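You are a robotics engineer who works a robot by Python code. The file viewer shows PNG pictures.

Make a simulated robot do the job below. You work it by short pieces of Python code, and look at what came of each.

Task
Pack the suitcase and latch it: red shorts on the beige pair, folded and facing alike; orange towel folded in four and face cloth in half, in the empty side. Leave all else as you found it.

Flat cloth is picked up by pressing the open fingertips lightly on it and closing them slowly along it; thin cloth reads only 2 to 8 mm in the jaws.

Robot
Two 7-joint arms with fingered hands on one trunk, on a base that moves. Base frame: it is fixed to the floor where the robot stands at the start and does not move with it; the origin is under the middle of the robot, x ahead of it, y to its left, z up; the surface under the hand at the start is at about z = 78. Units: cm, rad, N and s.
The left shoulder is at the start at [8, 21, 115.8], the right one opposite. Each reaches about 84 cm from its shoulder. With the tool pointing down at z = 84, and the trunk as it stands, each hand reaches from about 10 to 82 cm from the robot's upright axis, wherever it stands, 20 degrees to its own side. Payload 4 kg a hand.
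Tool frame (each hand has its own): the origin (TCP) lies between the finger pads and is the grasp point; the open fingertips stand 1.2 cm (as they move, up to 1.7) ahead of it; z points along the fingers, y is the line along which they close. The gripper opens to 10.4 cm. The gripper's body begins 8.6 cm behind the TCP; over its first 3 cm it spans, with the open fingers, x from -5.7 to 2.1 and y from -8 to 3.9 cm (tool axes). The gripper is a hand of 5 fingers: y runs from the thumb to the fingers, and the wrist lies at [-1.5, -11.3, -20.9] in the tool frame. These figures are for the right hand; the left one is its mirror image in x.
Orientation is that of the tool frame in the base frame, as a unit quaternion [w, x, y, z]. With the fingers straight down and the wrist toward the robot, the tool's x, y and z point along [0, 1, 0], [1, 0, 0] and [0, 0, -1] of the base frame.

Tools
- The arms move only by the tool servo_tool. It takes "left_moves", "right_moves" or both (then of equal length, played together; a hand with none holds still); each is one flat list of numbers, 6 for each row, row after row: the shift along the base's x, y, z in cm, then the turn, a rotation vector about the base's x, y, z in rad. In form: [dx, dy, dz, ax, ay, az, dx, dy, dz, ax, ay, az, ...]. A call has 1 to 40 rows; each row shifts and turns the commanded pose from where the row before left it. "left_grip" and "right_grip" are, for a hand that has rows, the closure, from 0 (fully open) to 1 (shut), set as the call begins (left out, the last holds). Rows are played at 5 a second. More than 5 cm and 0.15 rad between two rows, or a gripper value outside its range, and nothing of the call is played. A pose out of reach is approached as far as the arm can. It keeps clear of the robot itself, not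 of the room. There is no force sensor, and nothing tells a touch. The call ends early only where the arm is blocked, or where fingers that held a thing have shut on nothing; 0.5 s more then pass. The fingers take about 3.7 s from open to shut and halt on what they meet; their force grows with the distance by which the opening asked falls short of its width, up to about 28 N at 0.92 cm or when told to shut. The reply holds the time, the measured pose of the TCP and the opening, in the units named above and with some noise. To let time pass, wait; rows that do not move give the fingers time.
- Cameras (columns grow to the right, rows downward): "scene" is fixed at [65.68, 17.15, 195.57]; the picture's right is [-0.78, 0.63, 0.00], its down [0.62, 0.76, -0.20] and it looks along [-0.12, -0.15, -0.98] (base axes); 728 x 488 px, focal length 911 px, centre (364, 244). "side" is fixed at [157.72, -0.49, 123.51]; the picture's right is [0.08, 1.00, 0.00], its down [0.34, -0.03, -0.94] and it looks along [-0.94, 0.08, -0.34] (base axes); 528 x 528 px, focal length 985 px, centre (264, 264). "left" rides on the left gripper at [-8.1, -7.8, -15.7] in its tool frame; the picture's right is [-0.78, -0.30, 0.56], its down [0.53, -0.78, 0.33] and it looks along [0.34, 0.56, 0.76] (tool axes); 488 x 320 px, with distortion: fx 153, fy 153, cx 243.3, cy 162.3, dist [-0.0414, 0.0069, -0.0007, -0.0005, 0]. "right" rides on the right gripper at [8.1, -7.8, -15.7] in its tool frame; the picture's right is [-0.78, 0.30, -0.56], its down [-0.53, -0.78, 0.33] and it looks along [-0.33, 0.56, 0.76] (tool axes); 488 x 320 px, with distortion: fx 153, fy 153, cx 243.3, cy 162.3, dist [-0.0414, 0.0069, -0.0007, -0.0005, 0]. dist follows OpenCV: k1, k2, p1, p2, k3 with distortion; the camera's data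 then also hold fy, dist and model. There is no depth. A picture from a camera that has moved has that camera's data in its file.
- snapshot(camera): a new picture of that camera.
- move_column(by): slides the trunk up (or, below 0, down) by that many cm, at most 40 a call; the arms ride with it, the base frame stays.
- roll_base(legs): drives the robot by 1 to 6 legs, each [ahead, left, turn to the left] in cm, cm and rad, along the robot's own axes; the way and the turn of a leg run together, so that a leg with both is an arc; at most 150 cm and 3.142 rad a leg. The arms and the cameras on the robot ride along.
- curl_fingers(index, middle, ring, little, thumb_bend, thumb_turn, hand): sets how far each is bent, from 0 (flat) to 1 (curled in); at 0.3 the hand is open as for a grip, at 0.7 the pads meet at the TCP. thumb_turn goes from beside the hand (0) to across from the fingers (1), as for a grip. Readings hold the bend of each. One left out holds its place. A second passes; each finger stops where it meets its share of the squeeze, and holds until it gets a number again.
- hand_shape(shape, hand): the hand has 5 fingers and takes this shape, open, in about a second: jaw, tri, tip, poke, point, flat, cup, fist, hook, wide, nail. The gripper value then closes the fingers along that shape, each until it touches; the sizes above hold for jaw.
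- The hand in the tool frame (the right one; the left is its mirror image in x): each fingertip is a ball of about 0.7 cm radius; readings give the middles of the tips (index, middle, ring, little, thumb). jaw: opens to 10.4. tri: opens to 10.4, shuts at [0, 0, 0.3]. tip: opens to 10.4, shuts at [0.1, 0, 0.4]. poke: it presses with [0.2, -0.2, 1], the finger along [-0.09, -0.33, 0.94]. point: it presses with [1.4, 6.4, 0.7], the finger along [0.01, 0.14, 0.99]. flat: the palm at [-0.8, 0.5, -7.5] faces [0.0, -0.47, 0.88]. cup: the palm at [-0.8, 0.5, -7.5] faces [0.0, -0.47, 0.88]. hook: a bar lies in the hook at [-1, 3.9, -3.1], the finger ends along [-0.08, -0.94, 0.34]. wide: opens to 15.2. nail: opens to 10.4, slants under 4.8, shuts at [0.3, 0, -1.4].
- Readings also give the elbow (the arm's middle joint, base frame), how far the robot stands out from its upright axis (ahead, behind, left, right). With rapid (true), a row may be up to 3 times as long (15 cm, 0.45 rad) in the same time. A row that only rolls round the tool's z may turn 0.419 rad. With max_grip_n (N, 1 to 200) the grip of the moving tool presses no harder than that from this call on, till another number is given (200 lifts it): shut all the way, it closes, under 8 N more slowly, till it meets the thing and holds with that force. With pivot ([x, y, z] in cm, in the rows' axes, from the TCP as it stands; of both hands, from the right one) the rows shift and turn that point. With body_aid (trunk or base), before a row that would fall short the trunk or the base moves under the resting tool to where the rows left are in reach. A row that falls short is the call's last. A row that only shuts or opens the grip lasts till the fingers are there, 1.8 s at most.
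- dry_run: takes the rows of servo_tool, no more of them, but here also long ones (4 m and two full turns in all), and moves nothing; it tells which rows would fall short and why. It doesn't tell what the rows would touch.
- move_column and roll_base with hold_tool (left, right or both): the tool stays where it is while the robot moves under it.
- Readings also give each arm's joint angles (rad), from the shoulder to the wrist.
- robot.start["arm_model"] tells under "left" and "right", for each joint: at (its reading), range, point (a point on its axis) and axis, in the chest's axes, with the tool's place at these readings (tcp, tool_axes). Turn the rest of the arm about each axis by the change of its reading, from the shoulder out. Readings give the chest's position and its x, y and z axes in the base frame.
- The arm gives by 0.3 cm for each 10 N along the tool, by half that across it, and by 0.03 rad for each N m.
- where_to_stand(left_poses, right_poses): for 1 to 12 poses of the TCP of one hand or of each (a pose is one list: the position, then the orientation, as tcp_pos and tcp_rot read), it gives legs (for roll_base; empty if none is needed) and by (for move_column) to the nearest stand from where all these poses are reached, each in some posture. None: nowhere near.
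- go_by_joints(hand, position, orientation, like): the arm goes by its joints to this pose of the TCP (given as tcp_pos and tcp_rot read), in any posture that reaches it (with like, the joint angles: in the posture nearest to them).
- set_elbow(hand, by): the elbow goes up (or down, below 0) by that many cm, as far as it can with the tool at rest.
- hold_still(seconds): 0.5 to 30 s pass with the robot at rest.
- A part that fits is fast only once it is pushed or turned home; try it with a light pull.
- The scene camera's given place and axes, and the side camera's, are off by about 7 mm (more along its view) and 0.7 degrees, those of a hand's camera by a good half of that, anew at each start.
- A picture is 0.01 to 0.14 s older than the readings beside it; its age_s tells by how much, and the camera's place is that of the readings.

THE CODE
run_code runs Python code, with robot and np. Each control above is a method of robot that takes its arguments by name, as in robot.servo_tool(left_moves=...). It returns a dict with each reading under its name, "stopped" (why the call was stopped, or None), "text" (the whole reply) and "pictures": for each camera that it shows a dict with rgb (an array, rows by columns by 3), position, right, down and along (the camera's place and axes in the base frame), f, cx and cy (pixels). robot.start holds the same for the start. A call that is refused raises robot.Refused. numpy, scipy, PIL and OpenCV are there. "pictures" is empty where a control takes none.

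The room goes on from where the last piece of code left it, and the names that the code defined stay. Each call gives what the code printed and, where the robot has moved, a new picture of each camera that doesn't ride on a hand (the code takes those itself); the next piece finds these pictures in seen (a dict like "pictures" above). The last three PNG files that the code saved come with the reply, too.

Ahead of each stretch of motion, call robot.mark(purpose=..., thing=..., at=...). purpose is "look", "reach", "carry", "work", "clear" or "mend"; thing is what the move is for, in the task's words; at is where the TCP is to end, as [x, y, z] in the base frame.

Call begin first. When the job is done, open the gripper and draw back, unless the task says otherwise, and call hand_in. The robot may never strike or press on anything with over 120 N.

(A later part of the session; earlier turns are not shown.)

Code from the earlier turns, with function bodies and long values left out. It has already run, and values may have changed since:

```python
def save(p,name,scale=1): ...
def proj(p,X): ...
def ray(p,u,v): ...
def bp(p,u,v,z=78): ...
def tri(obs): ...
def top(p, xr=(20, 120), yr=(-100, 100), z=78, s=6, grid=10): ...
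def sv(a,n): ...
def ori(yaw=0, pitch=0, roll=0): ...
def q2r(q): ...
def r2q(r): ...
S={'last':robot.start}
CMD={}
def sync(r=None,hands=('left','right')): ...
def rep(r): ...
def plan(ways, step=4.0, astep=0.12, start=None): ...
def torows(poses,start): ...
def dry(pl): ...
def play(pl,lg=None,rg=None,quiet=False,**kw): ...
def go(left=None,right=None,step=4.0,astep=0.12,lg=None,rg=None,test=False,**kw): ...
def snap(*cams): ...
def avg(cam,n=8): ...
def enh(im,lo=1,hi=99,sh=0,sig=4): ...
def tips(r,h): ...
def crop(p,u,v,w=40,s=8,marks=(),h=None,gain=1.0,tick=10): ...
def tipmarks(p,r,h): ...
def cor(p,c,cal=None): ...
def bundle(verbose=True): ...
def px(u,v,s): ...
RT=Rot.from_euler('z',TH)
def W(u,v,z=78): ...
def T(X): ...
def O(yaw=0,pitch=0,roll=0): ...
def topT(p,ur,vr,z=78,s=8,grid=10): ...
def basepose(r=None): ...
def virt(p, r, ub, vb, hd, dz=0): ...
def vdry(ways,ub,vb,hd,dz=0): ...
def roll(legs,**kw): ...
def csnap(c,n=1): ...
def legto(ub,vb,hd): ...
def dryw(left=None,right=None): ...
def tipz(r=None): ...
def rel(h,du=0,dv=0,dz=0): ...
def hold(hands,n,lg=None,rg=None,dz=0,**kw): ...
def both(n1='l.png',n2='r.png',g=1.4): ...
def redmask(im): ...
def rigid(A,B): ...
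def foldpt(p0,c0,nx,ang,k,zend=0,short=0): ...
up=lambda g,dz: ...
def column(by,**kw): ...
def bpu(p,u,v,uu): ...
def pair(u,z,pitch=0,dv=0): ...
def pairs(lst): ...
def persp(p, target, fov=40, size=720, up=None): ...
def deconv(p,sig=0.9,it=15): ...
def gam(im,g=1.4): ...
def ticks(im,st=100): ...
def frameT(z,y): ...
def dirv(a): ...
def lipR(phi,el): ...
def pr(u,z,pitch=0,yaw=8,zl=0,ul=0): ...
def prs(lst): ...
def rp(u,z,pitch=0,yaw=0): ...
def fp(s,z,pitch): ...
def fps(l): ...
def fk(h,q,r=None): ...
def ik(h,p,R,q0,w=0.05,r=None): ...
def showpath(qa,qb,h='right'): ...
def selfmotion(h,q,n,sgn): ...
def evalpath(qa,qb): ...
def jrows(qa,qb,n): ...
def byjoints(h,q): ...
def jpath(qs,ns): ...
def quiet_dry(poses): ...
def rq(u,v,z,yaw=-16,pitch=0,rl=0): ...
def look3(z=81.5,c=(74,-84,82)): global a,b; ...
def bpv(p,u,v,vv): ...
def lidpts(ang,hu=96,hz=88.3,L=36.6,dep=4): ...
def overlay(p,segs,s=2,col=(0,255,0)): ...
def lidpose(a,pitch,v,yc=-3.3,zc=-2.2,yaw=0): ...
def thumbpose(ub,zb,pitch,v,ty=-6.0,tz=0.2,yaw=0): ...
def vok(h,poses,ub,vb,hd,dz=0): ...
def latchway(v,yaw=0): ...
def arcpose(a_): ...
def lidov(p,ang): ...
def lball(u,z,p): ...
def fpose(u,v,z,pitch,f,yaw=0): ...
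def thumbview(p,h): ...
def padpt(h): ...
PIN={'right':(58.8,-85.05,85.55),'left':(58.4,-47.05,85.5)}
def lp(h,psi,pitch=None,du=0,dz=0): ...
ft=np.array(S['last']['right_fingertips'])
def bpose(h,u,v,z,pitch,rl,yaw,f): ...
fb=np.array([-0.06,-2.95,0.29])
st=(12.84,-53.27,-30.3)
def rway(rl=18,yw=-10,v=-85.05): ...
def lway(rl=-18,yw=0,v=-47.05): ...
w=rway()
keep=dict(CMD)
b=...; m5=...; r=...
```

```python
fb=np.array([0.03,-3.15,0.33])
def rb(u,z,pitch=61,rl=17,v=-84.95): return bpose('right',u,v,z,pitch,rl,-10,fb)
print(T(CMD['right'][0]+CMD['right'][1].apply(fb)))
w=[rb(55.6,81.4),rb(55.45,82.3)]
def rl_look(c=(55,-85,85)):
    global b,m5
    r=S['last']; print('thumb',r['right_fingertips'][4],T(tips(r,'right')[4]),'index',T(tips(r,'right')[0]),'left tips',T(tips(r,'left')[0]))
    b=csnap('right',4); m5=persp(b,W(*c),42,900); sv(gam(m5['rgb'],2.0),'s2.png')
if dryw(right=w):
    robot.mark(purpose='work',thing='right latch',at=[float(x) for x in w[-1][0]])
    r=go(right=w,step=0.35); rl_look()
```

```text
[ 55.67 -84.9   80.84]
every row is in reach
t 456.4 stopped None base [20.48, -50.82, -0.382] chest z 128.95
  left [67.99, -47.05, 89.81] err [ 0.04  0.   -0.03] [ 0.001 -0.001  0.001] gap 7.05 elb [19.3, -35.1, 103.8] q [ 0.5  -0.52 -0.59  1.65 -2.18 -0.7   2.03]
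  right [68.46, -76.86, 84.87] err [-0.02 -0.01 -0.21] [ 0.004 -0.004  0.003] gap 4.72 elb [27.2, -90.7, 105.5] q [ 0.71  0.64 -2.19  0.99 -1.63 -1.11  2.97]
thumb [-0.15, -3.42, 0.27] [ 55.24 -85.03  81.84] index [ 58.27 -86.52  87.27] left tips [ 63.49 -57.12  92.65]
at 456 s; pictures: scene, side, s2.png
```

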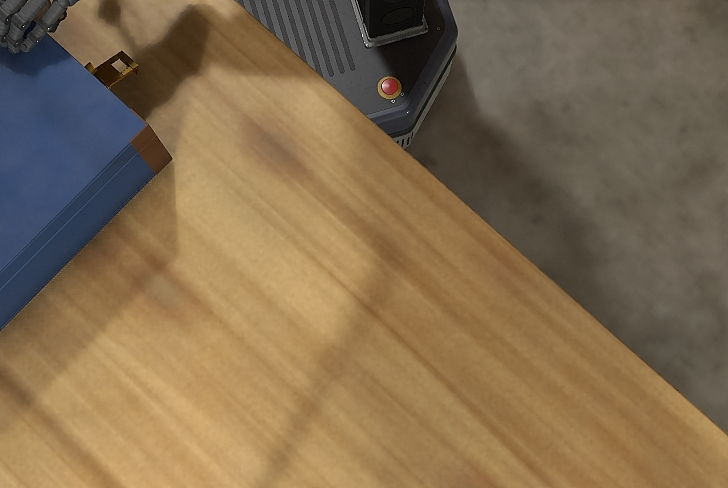

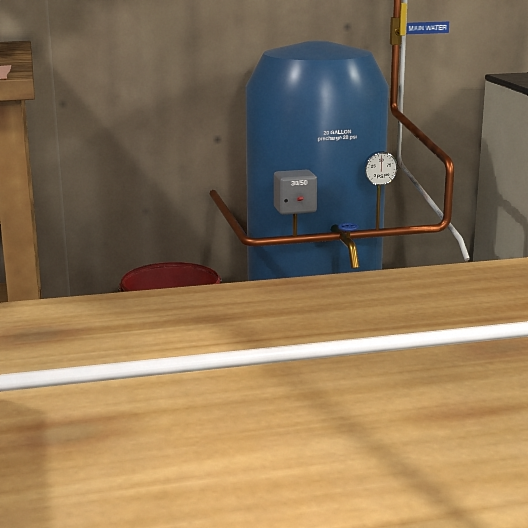

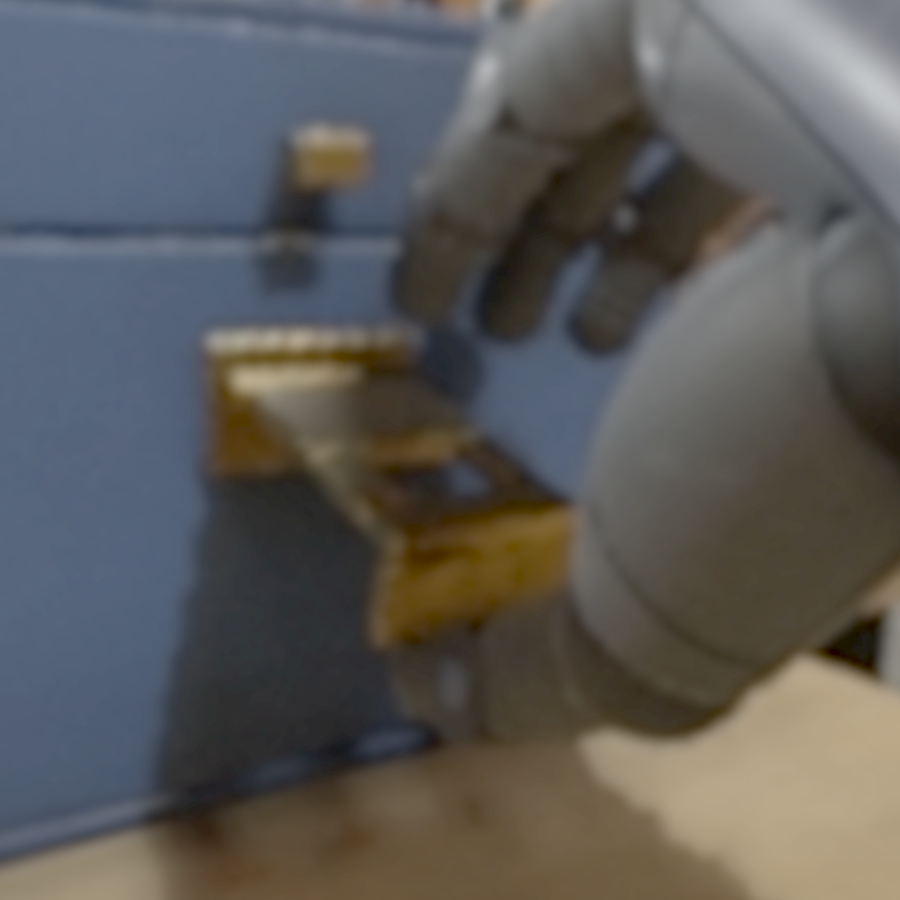

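```python
print('lip',bpv(m5,378,646,-83.47),'pin',bpv(m5,234,380,-83.28))
w=[rb(55.25,83.1)]
r=go(right=w,step=0.3); rl_look()
```

```text
lip [ 54.39 -83.47  82.54] pin [ 58.81 -83.28  85.75]
t 457.5 stopped None base [20.48, -50.82, -0.382] chest z 128.95
  left [67.96, -47.04, 89.79] err [ 0.01  0.01 -0.05] [ 0.001 -0.001  0.001] gap 7.07 elb [19.4, -35.1, 103.8] q [ 0.5  -0.52 -0.59  1.65 -2.18 -0.7   2.03]
  right [68.19, -76.93, 85.73] err [-0.09 -0.05 -0.15] [ 0.003 -0.005  0.002] gap 4.35 elb [26.8, -91.2, 105.8] q [ 0.74  0.65 -2.21  1.04 -1.63 -1.1   2.94]
thumb [0.15, -2.7, 0.33] [ 55.38 -85.02  83.36] index [ 57.99 -86.55  88.14] left tips [ 63.46 -57.11  92.63]
at 458 s; pictures: scene, side, s2.png
```

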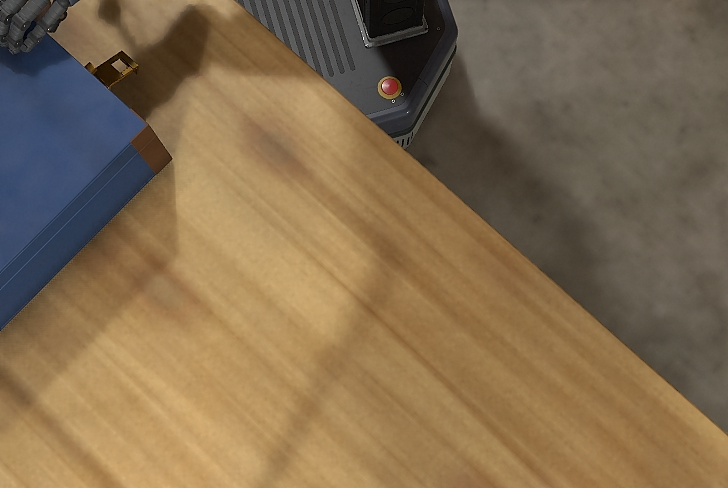

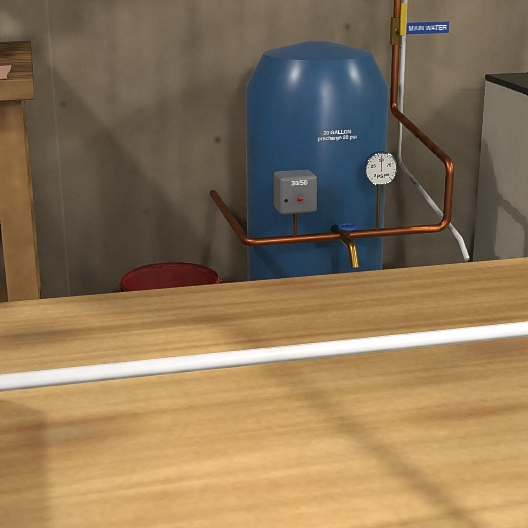

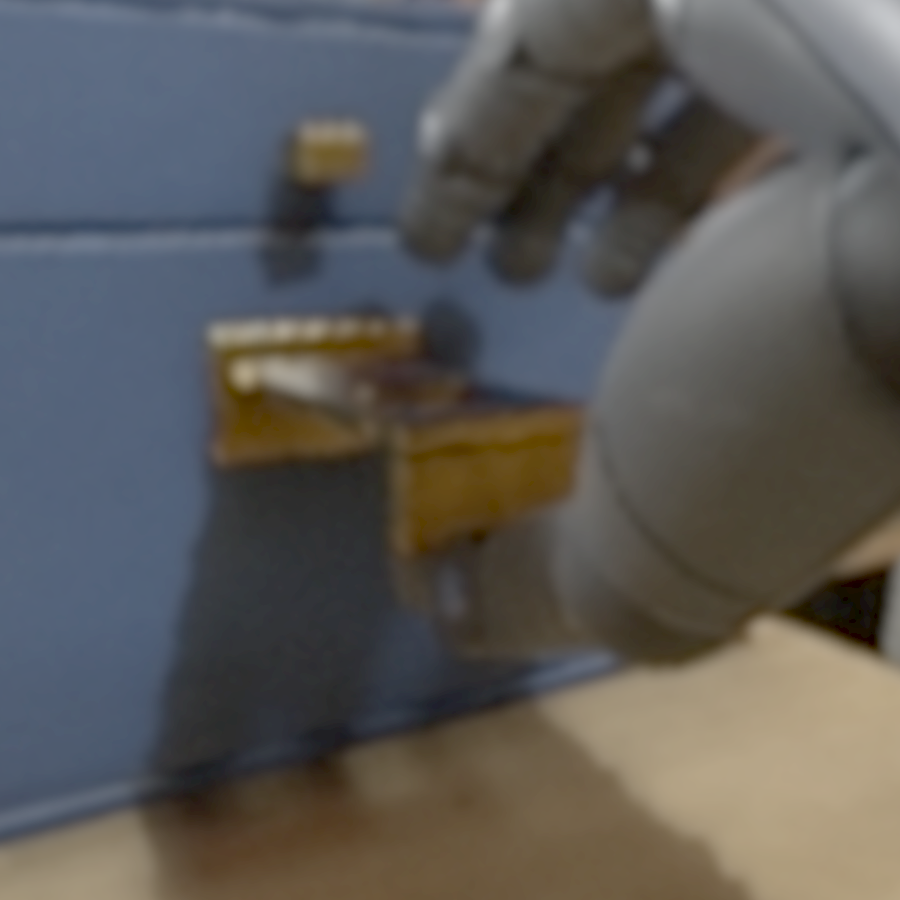

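```python
print('lip',bpv(m5,402,553,-83.47))
w=[rb(54.8,84.8,60,17),rb(54.8,86.25,58,12),rb(55.0,87.6,55,5),rb(55.5,88.7,50,0),rb(56.2,89.45,43,0)]
if dryw(right=w+[rb(57.6,90,33,0)]):
    robot.mark(purpose='work',thing='right latch',at=[float(x) for x in w[-1][0]])
    r=go(right=w,step=0.6,astep=0.05); rl_look((56.5,-85,88))
```

```text
lip [ 53.72 -83.47  84.02]
every row is in reach
t 461.1 stopped None base [20.48, -50.82, -0.382] chest z 129.04
  left [67.99, -47.05, 89.8] err [ 0.04  0.   -0.04] [ 0.001 -0.001  0.001] gap 7.02 elb [19.4, -35.1, 103.9] q [ 0.5  -0.52 -0.59  1.65 -2.18 -0.7   2.03]
  right [70.13, -75.95, 91.67] err [ 0.05 -0.03 -0.17] [ 0.008 -0.007  0.004] gap 4.4 elb [26.1, -95.4, 109.6] q [ 0.84  0.83 -2.08  1.52 -1.02 -0.7   2.01]
thumb [0.02, -3.15, 0.27] [ 56.22 -84.98  89.31] index [ 60.8  -85.28  93.35] left tips [ 63.49 -57.12  92.64]
at 461 s; pictures: scene, side, s2.png
```

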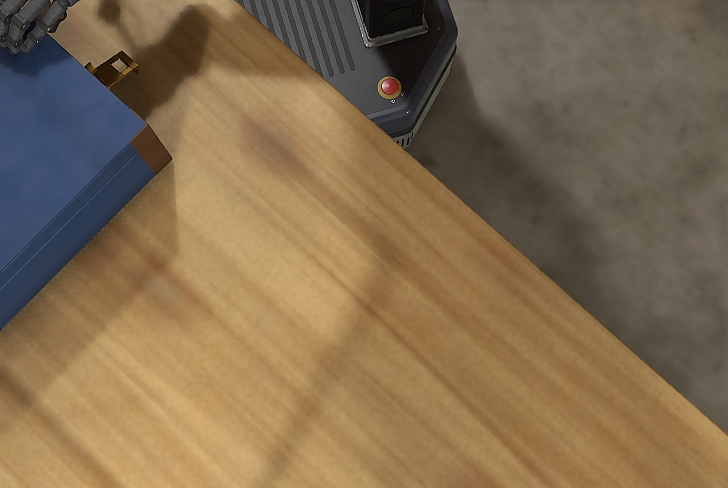

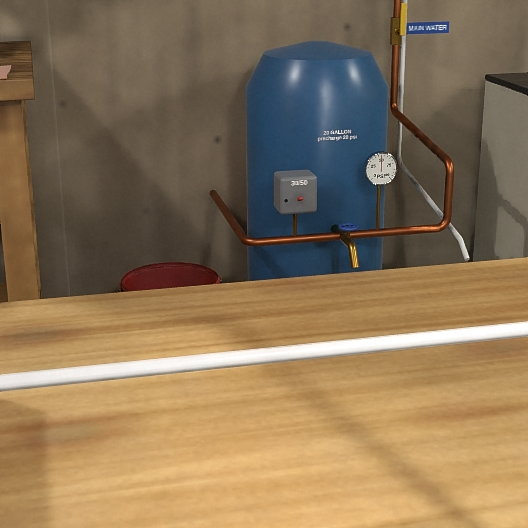

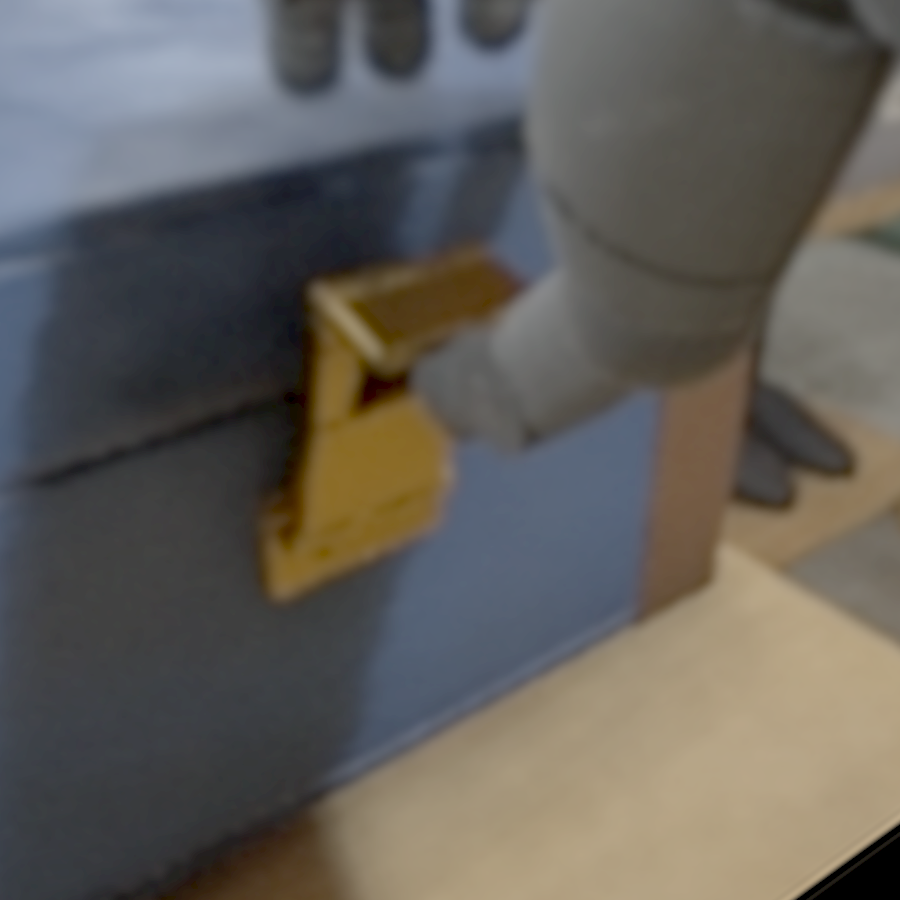

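```python
print('tip',bpv(m5,312,290,-83.47),'lip',bpv(m5,381,366,-83.47),'pin',bpv(m5,285,530,-83.28),'step',bpv(m5,308,428,-83.47))
def latchsegs(h,th,v0=None):
    u0,vv,z0=PIN[h]; vv=v0 or vv; t=np.radians(th); e=np.array([-np.cos(t),np.sin(t)]); m=np.array([-np.sin(t),-np.cos(t)])
    f=lambda r_,n_,dv:(lambda q:W(q[0],vv+dv,q[1]))(np.array([u0,z0])+r_*e+n_*m)
    sg=[]
    for dv in (1.58,-1.58): sg+=[[f(0,0,dv),f(5.25,0,dv)],[f(5.25,0,dv),f(5.25,1.6,dv)]]
    return sg+[[f(5.25,1.6,1.58),f(5.25,1.6,-1.58)],[f(5.25,-0.15,1.58),f(5.25,-0.15,-1.58)]]
PIN['right']=(58.8,-85.05,85.6)
q=persp(b,W(58,-85,88),28,800)
sv(np.hstack([overlay(q,latchsegs('right',90),1),overlay(q,latchsegs('right',80),1,(255,0,0))]),'s1.png')
```

```text
tip [ 57.86 -83.47  90.68] lip [ 56.1  -83.47  90.13] pin [ 59.   -83.28  85.8 ] step [ 58.27 -83.47  88.13]
at 461 s; pictures: s1.png
```

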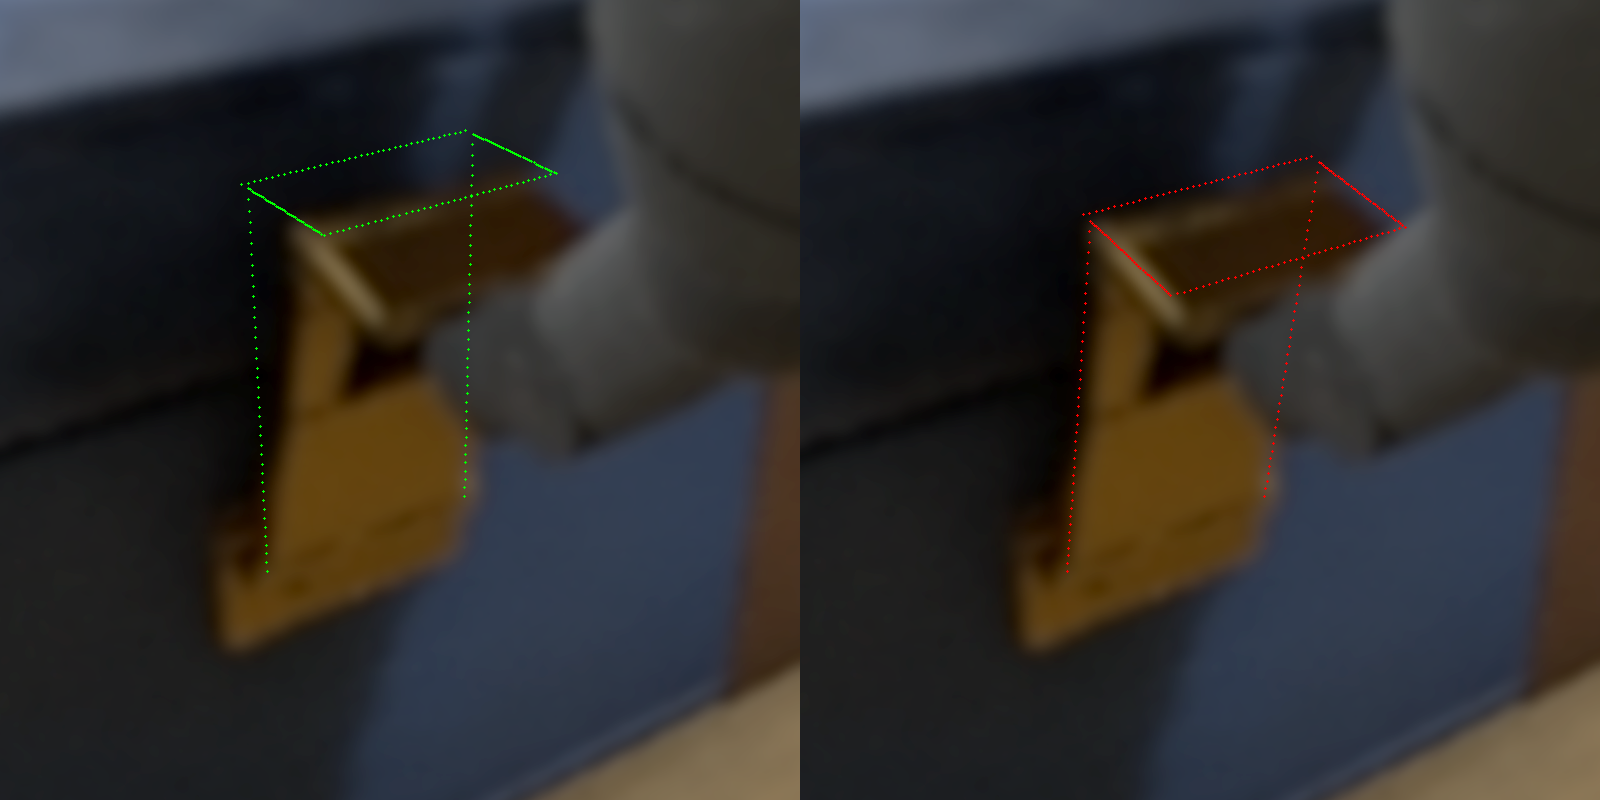

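```python
w=[rb(56.35,89.95,34,0),rb(56.75,90.3,27,0),rb(57.15,90.45,24,0)]
print([T(p+R.apply(S['last']['right_fingertips'][0])) for p,R in w])
if dryw(right=w):
    robot.mark(purpose='work',thing='right latch',at=[float(x) for x in w[-1][0]])
    r=go(right=w,step=0.3,astep=0.05); rl_look((57.5,-85,88.5))
    q=persp(b,W(58,-85,88),28,800)
    sv(np.hstack([overlay(q,latchsegs('right',90),1),gam(q['rgb'],2.2)]),'s1.png')
```

```text
[array([ 61.49, -85.34,  93.24]), array([ 62.24, -85.4 ,  92.94]), array([ 62.77, -85.42,  92.8 ])]
every row is in reach
t 463.3 stopped None base [20.47, -50.82, -0.382] chest z 129.04
  left [67.92, -47.08, 89.82] err [-0.03 -0.03 -0.02] [ 0.001 -0.001  0.001] gap 7.13 elb [19.4, -35.1, 103.8] q [ 0.5  -0.52 -0.59  1.65 -2.18 -0.7   2.03]
  right [71.47, -75.83, 92.05] err [-0.22 -0.03  0.02] [ 0.008 -0.006  0.005] gap 4.48 elb [33.4, -97.5, 117.3] q [ 0.62  1.14 -2.01  1.57 -0.15 -0.71  1.62]
thumb [-0.11, -3.21, 0.29] [ 56.84 -85.08  90.46] index [ 62.55 -85.42  92.84] left tips [ 63.42 -57.14  92.66]
at 463 s; pictures: scene, side, s2.png, s1.png
```

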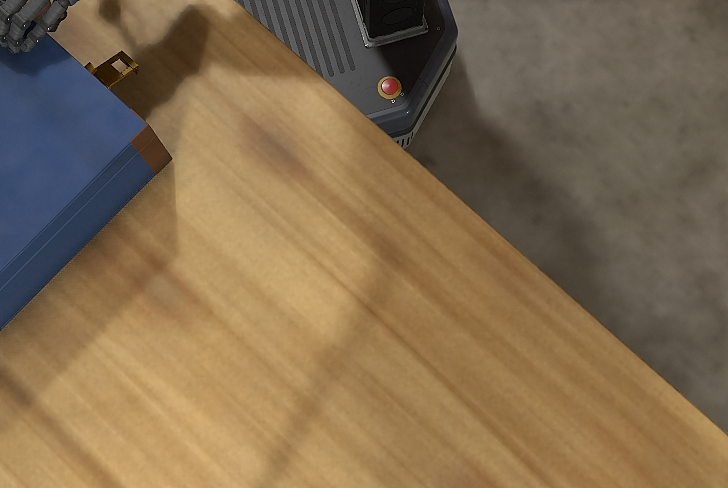

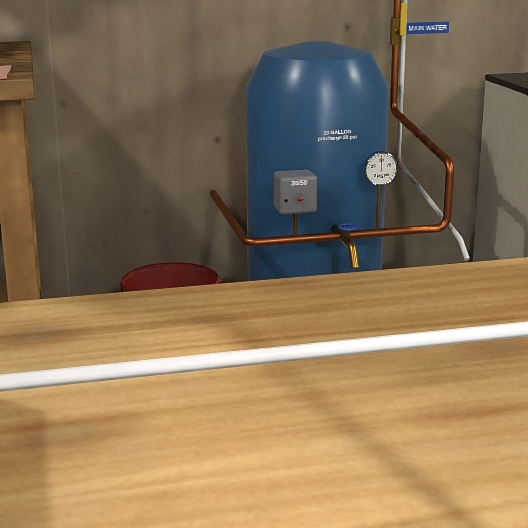

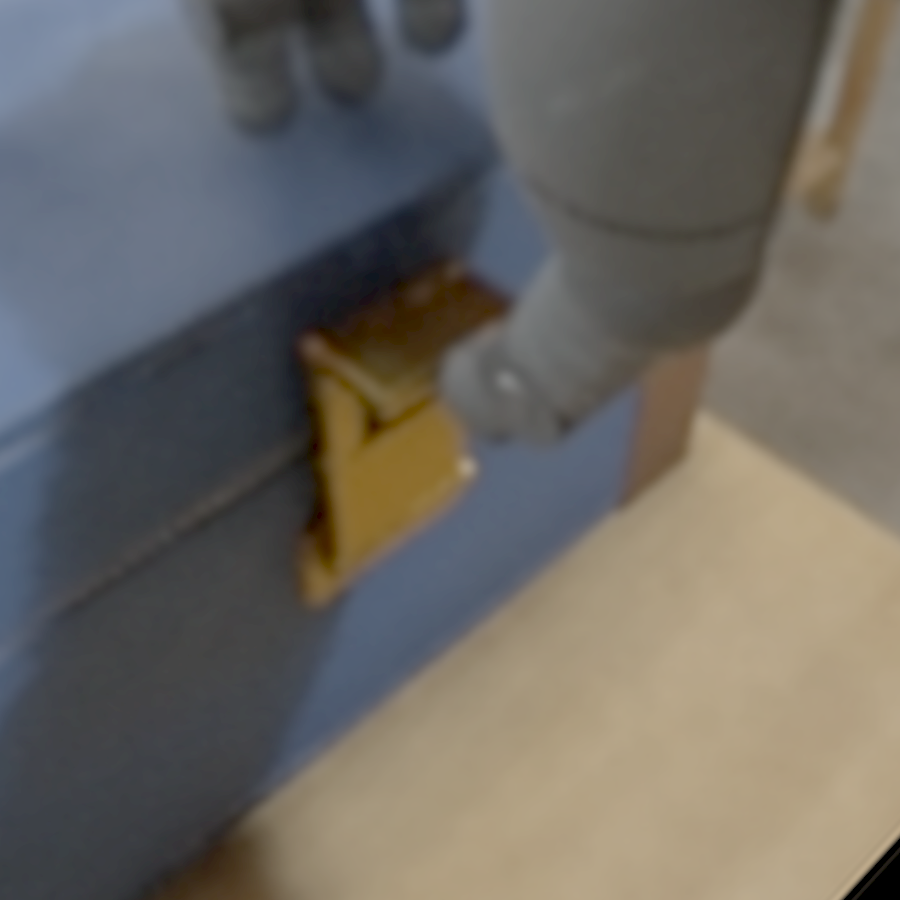

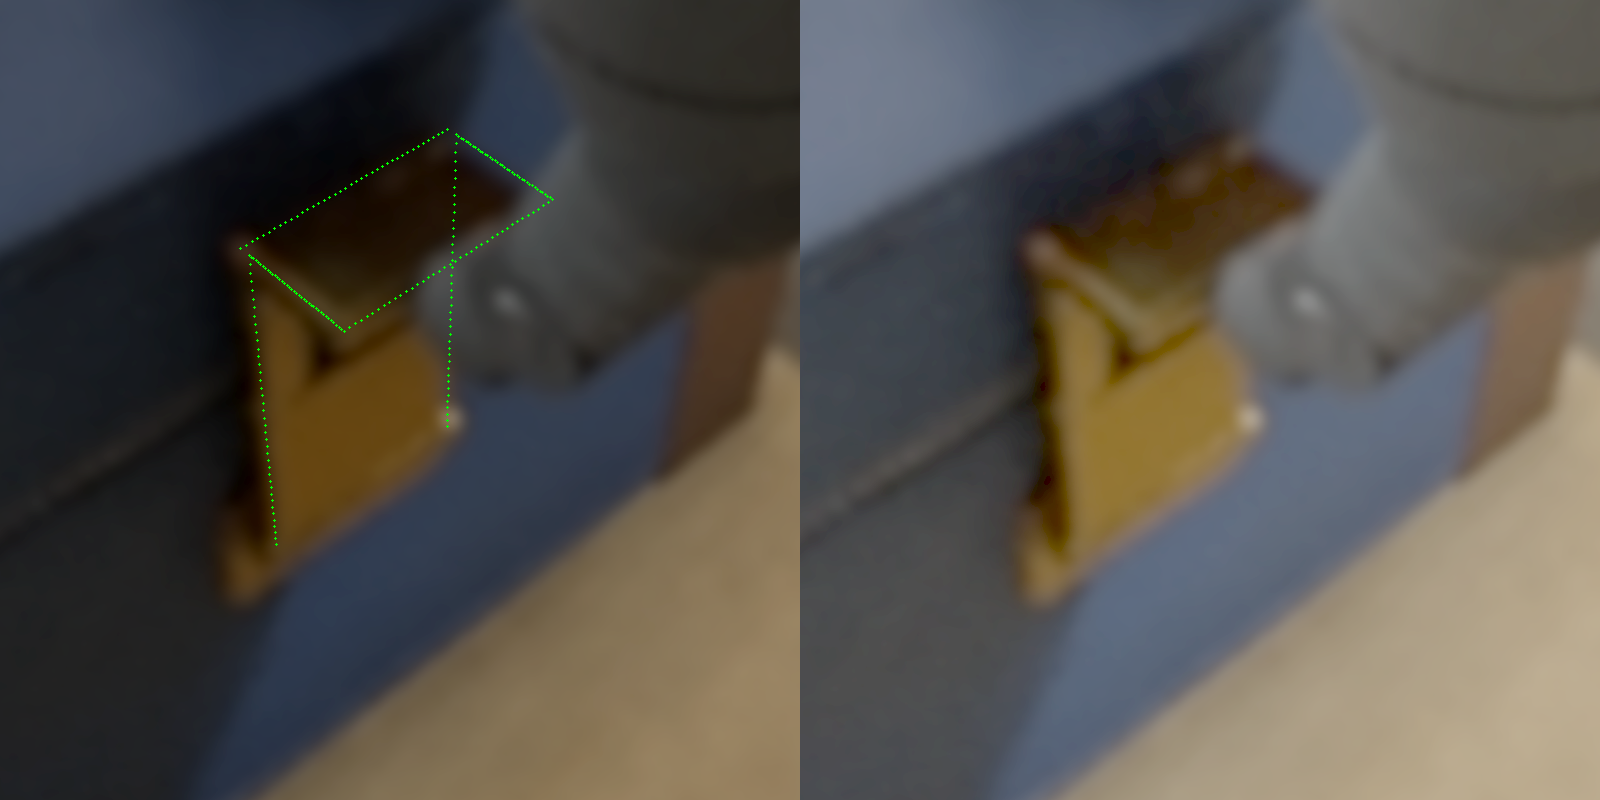

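```python
sc0=csnap('scene',3)
w=[rb(57.2,90.2,24,0)]
robot.mark(purpose='work',thing='right latch',at=[float(x) for x in w[-1][0]])
r=go(right=w,step=0.055,rg=0.69); rl_look((57.5,-85,88.5))
q=persp(b,W(58,-85,88),28,800)
sv(np.hstack([overlay(q,latchsegs('right',90),1),gam(q['rgb'],2.2)]),'s1.png')
sc1=csnap('scene',3)
sv(np.hstack([crop(sc0,130,110,60,5),crop(sc1,130,110,60,5)]),'s3.png')
```

```text
t: 465.2
left_tcp_pos: [67.96, -47.01, 89.81]
left_tcp_rot: [0.268, 0.595, 0.691, 0.31]
left_finger_gap: 7.05
left_shape: jaw
left_bend: [0.44, 0.44, 0.44, 0.44, 0.42, 0.99]
left_fingertips: [[-0.65, 4.18, 0.43], [1.12, 4.01, 0.38], [2.78, 4.21, 0.11], [4.17, 4.34, -1.23], [0.01, -4.12, 0.22]]
left_joint angles: [0.501, -0.52, -0.592, 1.646, -2.18, -0.702, 2.033]
left_elbow: [19.4, -35.1, 103.8]
right_tcp_pos: [72.04, -75.78, 92.93]
right_tcp_rot: [0.147, 0.7, 0.682, 0.153]
right_finger_gap: 3.21
right_shape: jaw
right_bend: [0.57, 0.58, 0.58, 0.58, 0.58, 1.0]
right_fingertips: [[0.58, 2.33, 0.39], [-1.07, 2.38, 0.43], [-2.71, 2.31, 0.0], [-4.34, 2.57, -1.19], [-0.06, -2.13, 0.18]]
right_joint angles: [0.609, 1.159, -1.995, 1.571, -0.127, -0.703, 1.607]
right_elbow: [33.7, -97.6, 117.8]
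right joints allow a turn about the tool's z of: [2.793, -5.76]
trunk travel left (down, up): [-66.6, 17.4]
robot x, y, heading: [20.49, -50.82, -0.382]
stands out: [62.0, 27.0, 30.0, 45.0]
chest position: [20.59, -50.88, 129.04]
chest axes: [[0.9272, -0.3746, -0.0011], [0.3746, 0.9272, 0.0005], [0.0008, -0.0008, 1.0]]
stopped in row 4 (right hand): the held thing left the tool; the commanded pose is now the measured one
t 465.2 stopped stopped in row 4 (right hand): the held thing left the tool; the commanded pose is now the measured one base [20.49, -50.82, -0.382] chest z 129.04
  left [67.96, -47.01, 89.81] err [ 0.01  0.04 -0.03] [ 0.002 -0.003  0.002] gap 7.05 elb [19.4, -35.1, 103.8] q [ 0.5  -0.52 -0.59  1.65 -2.18 -0.7   2.03]
  right [72.04, -75.78, 92.93] err [0.3  0.01 1.15] [ 0.013 -0.009  0.005] gap 3.21 elb [33.7, -97.6, 117.8] q [ 0.61  1.16 -2.    1.57 -0.13 -0.7   1.61]
thumb [-0.06, -2.13, 0.18] [ 58.35 -85.22  91.88] index [ 62.54 -85.31  93.55] left tips [ 63.46 -57.07  92.65]
at 466 s; pictures: scene, side, s2.png, s1.png, s3.png
```

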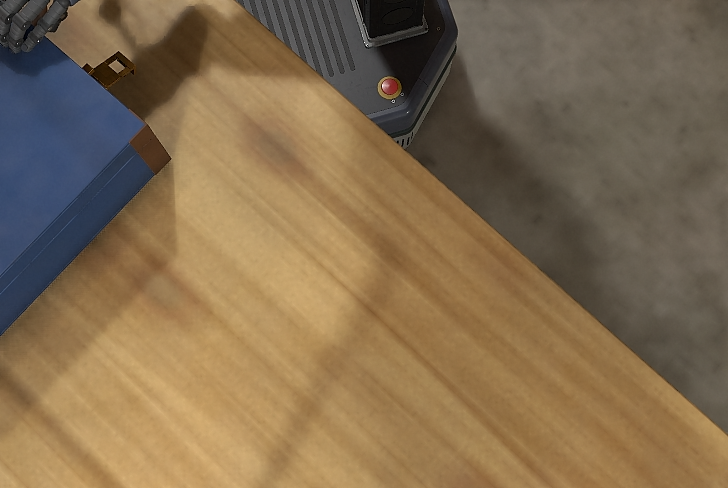

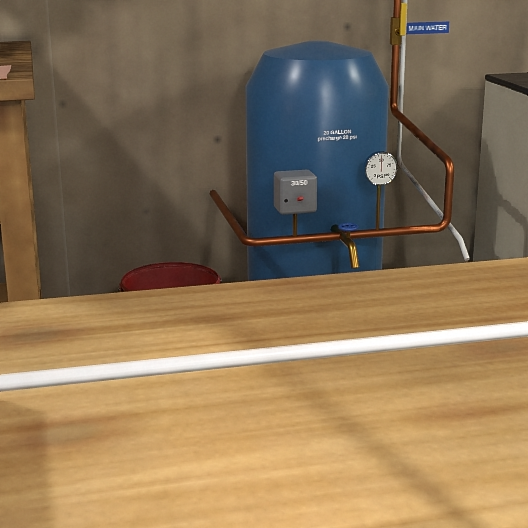

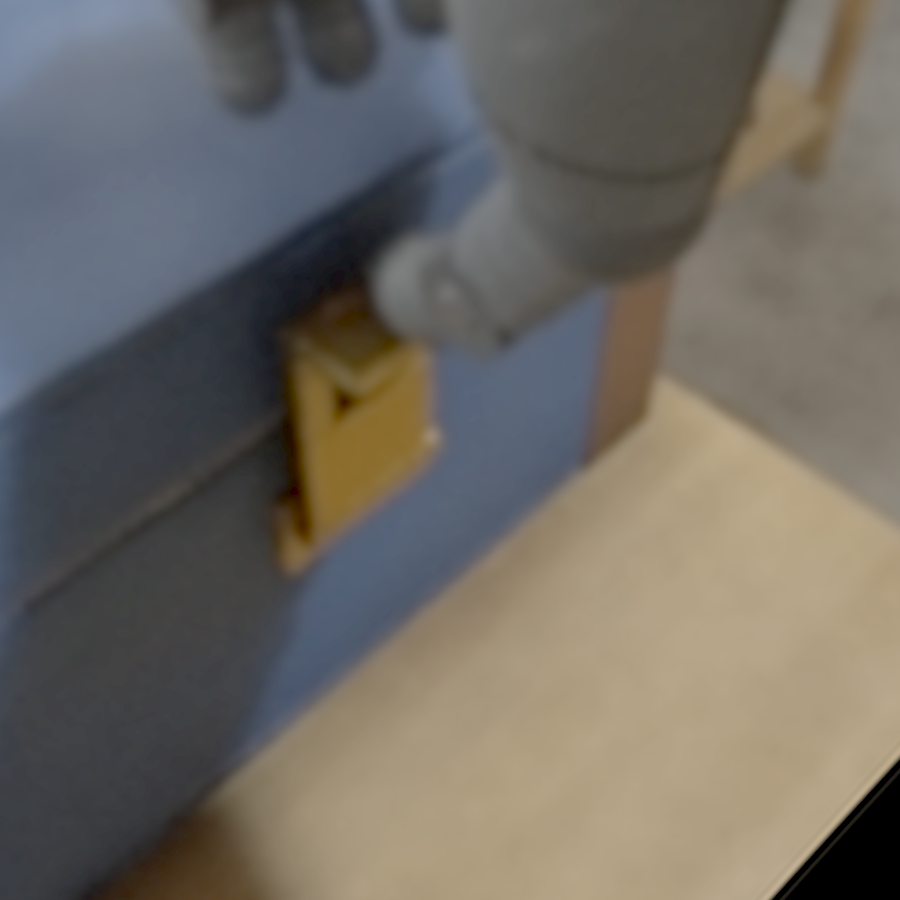

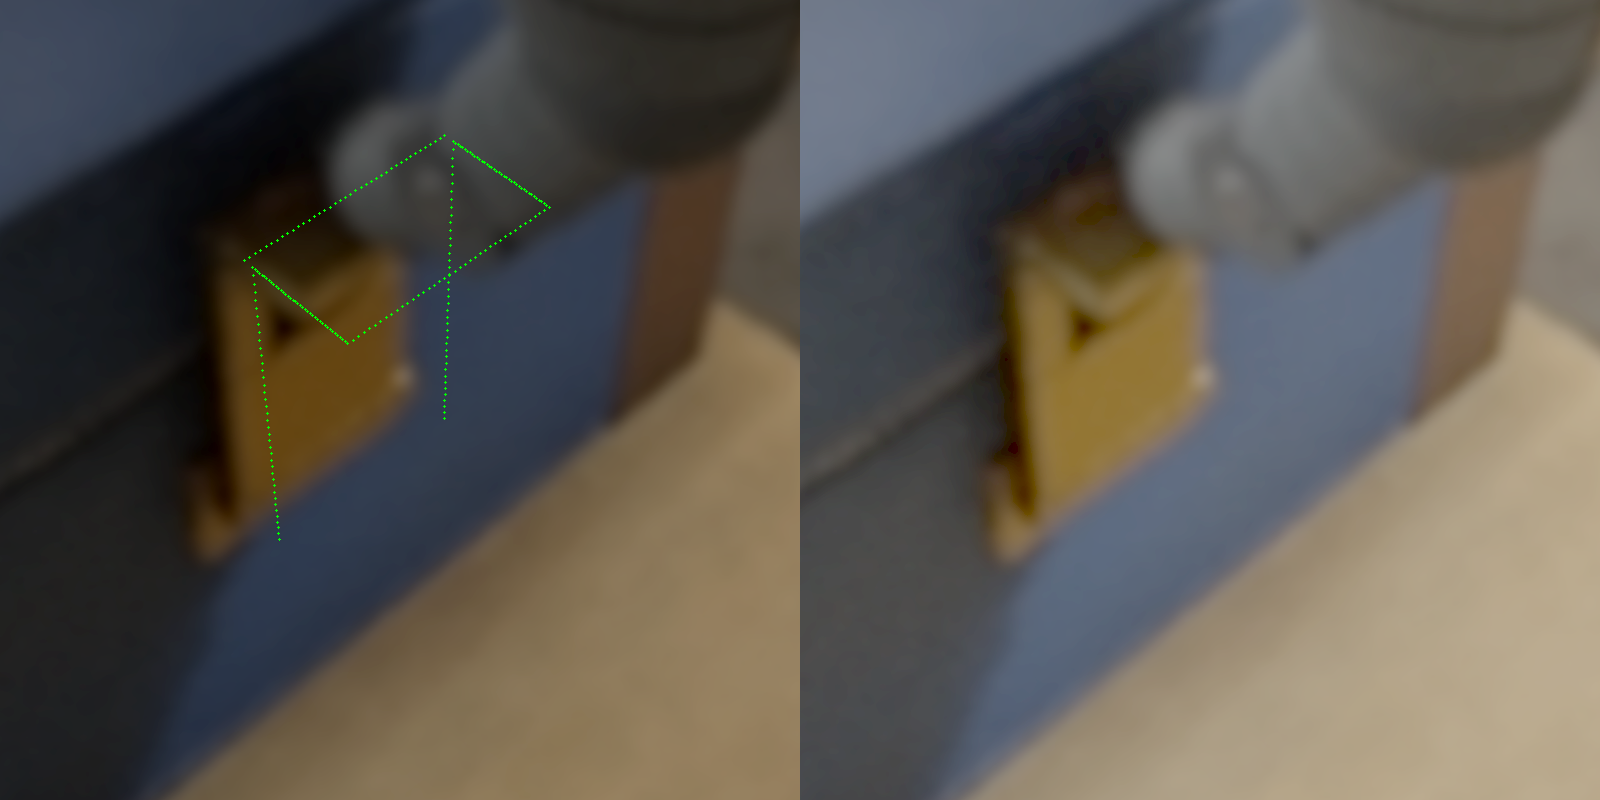

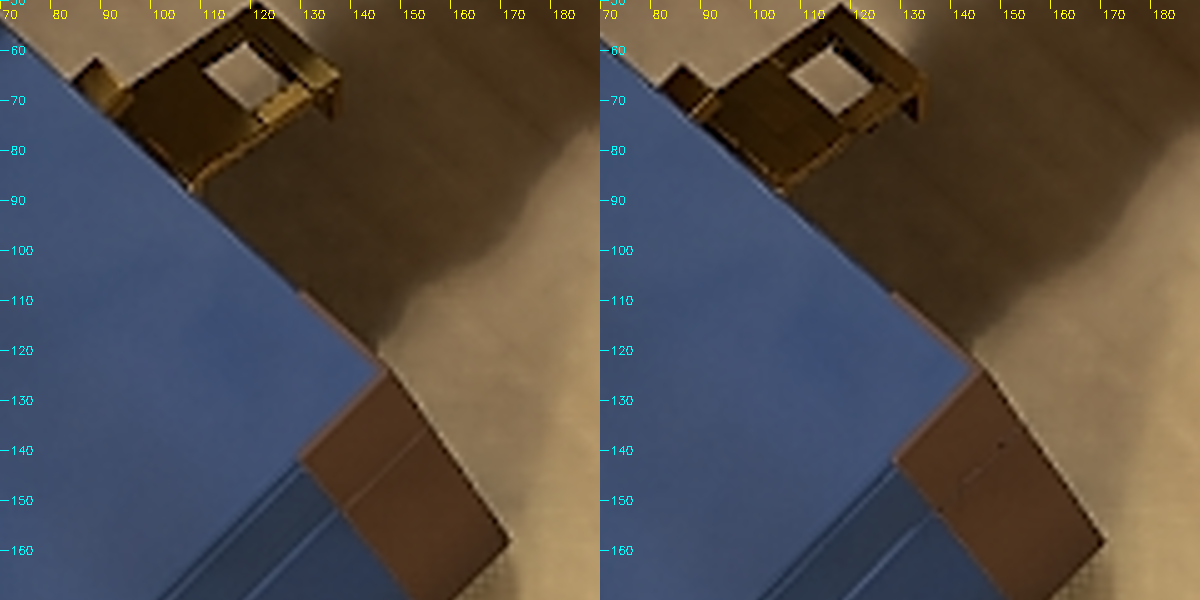

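```python
sync(hands=('right',))
fr=np.array(S['last']['right_fingertips']); frm=(fr[0]+fr[1])/2
fbl=np.array([-0.03,-3.15,0.33])
def lb(u,z,pitch=61,rl=-17,v=-47.3,yw=10): return bpose('left',u-0.15,v,z-0.1,pitch,rl,yw,fbl)
wr=[fpose(63.5,-84,95,16,frm,-10),fpose(67.5,-78,94.2,5,frm,-10),fpose(68,-77,92.45,2,frm,-10)]
wl1=[(CMD['left'][0]+RT.apply([-0.8,0,1.6]),CMD['left'][1])]
wl2=[lb(52,86.5,55,-4,-53,4),lb(51,83,60,-11,-48.5,8),lb(52.3,81.2,61,-15)]
sweep=[lb(55.67,80.84,61.5,-18),lb(55.6,81.4),lb(55.45,82.3),lb(55.25,83.1),lb(54.8,84.8,60,-17),lb(54.8,86.25,58,-12),lb(55.0,87.6,55,-5),lb(55.5,88.7,50,0),lb(56.2,89.45,43,0),lb(56.35,89.95,34,0),lb(56.75,90.3,27,0),lb(57.15,90.45,24,0)]
print([T(p+R.apply(f)).tolist() for f in fr[[0,1,4]] for p,R in wr[-1:]])
ok=dryw(left=wl1+wl2+sweep,right=[CMD['right']]+wr+[wr[-1]]*len(sweep))
if ok:
    robot.mark(purpose='reach',thing='left latch',at=[float(x) for x in wl2[-1][0]])
    r=go(left=wl1,step=1,quiet=True)
    r=go(left=wl2,right=wr,step=[1.8,1.8,0.7],astep=0.07,lg=0.57)
    print('L',np.round([T(x) for x in tips(r,'left')],2),r['left_fingertips'][4]); print('R',np.round([T(x) for x in tips(r,'right')],2))
    a=csnap('left',4); n1=persp(a,W(55,-47.2,85),42,900); PIN['left']=(58.65,-47.25,85.55)
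    sv(overlay(dict(n1,rgb=gam(n1['rgb'],1.3)),latchsegs('left',-20),1),'s2.png')
```

```text
[[68.12, -76.18, 92.47], [67.88, -77.82, 92.43], [63.61, -76.04, 92.52]]
every row is in reach
t 470.5 stopped None base [20.48, -50.82, -0.382] chest z 129.04
  left [59.41, -37.95, 83.76] err [-0.02  0.09 -0.15] [ 0.005 -0.004  0.   ] gap 4.48 elb [19.2, -30.7, 104.2] q [ 0.21 -0.54 -0.36  1.23 -2.33 -1.33  2.76]
  right [76.02, -66.15, 93.37] err [-0.14 -0.22  0.59] [-0.004  0.011  0.008] gap 3.16 elb [45.8, -88.2, 125.0] q [ 0.08  1.41 -1.92  1.21  0.88 -0.81  1.17]
L [[ 54.99 -45.91  86.21]
 [ 54.73 -44.29  85.83]
 [ 54.   -42.77  85.65]
 [ 52.88 -41.24  85.92]
 [ 52.23 -47.13  81.07]] [-0.01, -2.99, 0.34]
R [[ 67.94 -76.36  93.03]
 [ 67.72 -78.    93.  ]
 [ 67.37 -79.6   93.44]
 [ 67.33 -81.24  94.64]
 [ 63.31 -76.1   93.02]]
at 470 s; pictures: scene, side, s2.png
```

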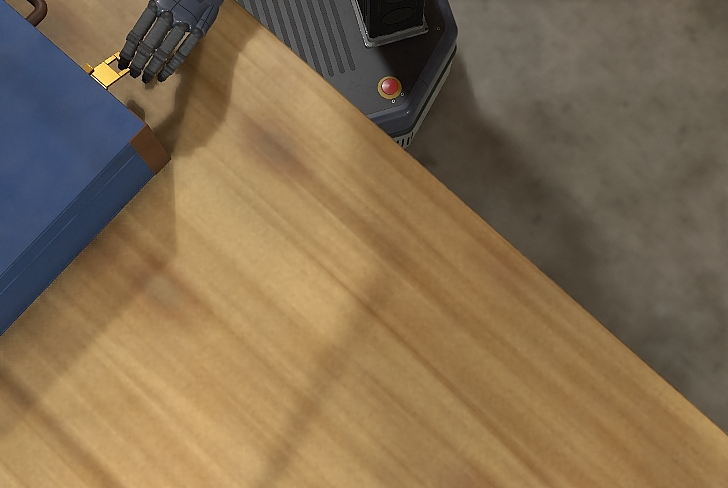

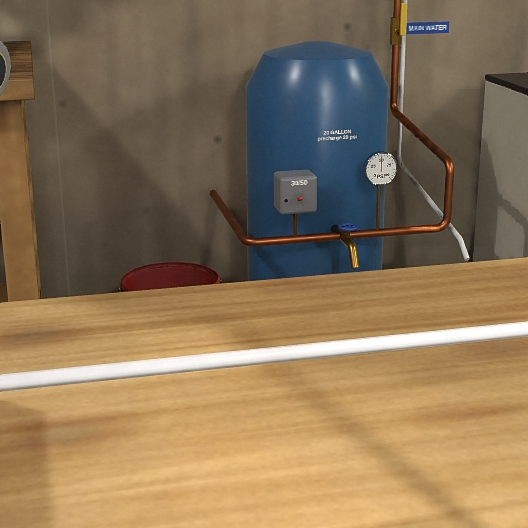

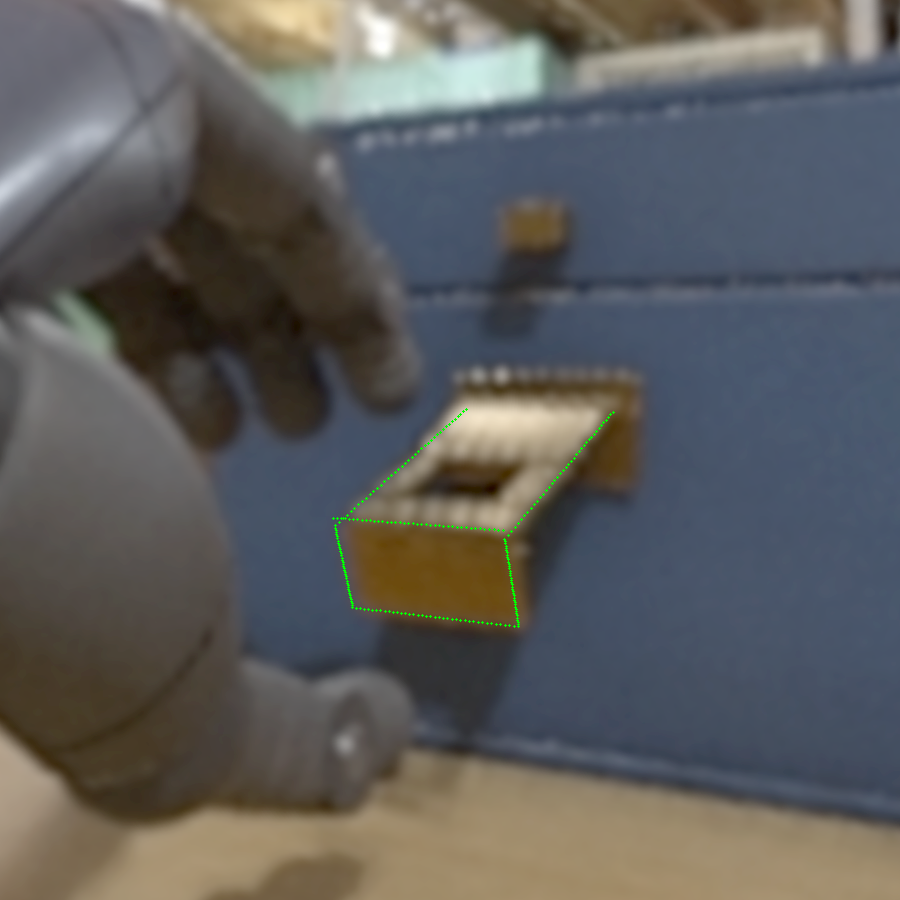

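```python
robot.mark(purpose='work',thing='left latch',at=[float(x) for x in sweep[-1][0]])
sweep[0]=lb(55.6,81.0,61.5,-18)
r=go(left=sweep[:4],step=[0.9,0.5,0.4,0.4])
tb=T(tips(r,'left')[4]); print(tb,r['left_fingertips'][4])
if tb[2]>82.45 and tb[0]>54.5 and not r['stopped']:
    r=go(left=sweep[4:-1],step=[0.6]*5+[0.35]*2,astep=0.05)
    print(T(tips(r,'left')[4]),r['left_fingertips'][4],T(tips(r,'left')[0]))
a=csnap('left',4); n1=persp(a,W(57,-47.2,88),32,800)
sv(np.hstack([overlay(n1,latchsegs('left',90),1),gam(n1['rgb'],1.8)]),'s2.png')
sc1=csnap('scene',3); sv(crop(sc1,110,80,50,8),'s3.png')
```

```text
t 473.2 stopped None base [20.48, -50.82, -0.382] chest z 129.07
  left [62.31, -37.37, 85.59] err [-0.01  0.15 -0.19] [-0.001 -0.     0.   ] gap 4.46 elb [19.5, -30.7, 104.1] q [ 0.2  -0.52 -0.31  1.33 -2.32 -1.23  2.74]
  right [76.18, -65.44, 93.33] err [0.02 0.49 0.55] [0.01  0.005 0.003] gap 3.27 elb [45.8, -88.1, 124.9] q [ 0.08  1.41 -1.92  1.21  0.87 -0.8   1.19]
[ 55.19 -47.09  82.94] [-0.01, -2.99, 0.34]
t 478.5 stopped None base [20.49, -50.82, -0.382] chest z 129.04
  left [65.51, -37.6, 91.79] err [ 0.1   0.06 -0.13] [ 0.005 -0.002 -0.   ] gap 4.35 elb [17.5, -33.9, 105.2] q [ 0.4  -0.59 -0.36  2.07 -1.13 -0.71  1.09]
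  right [76.32, -65.65, 93.32] err [0.16 0.28 0.54] [ 0.008 -0.001  0.003] gap 3.21 elb [45.8, -88.1, 124.8] q [ 0.08  1.41 -1.92  1.21  0.86 -0.8   1.2 ]
[ 56.77 -47.27  90.16] [-0.06, -3.05, 0.26] [ 62.2  -46.87  92.77]
at 479 s; pictures: scene, side, s2.png, s3.png
```

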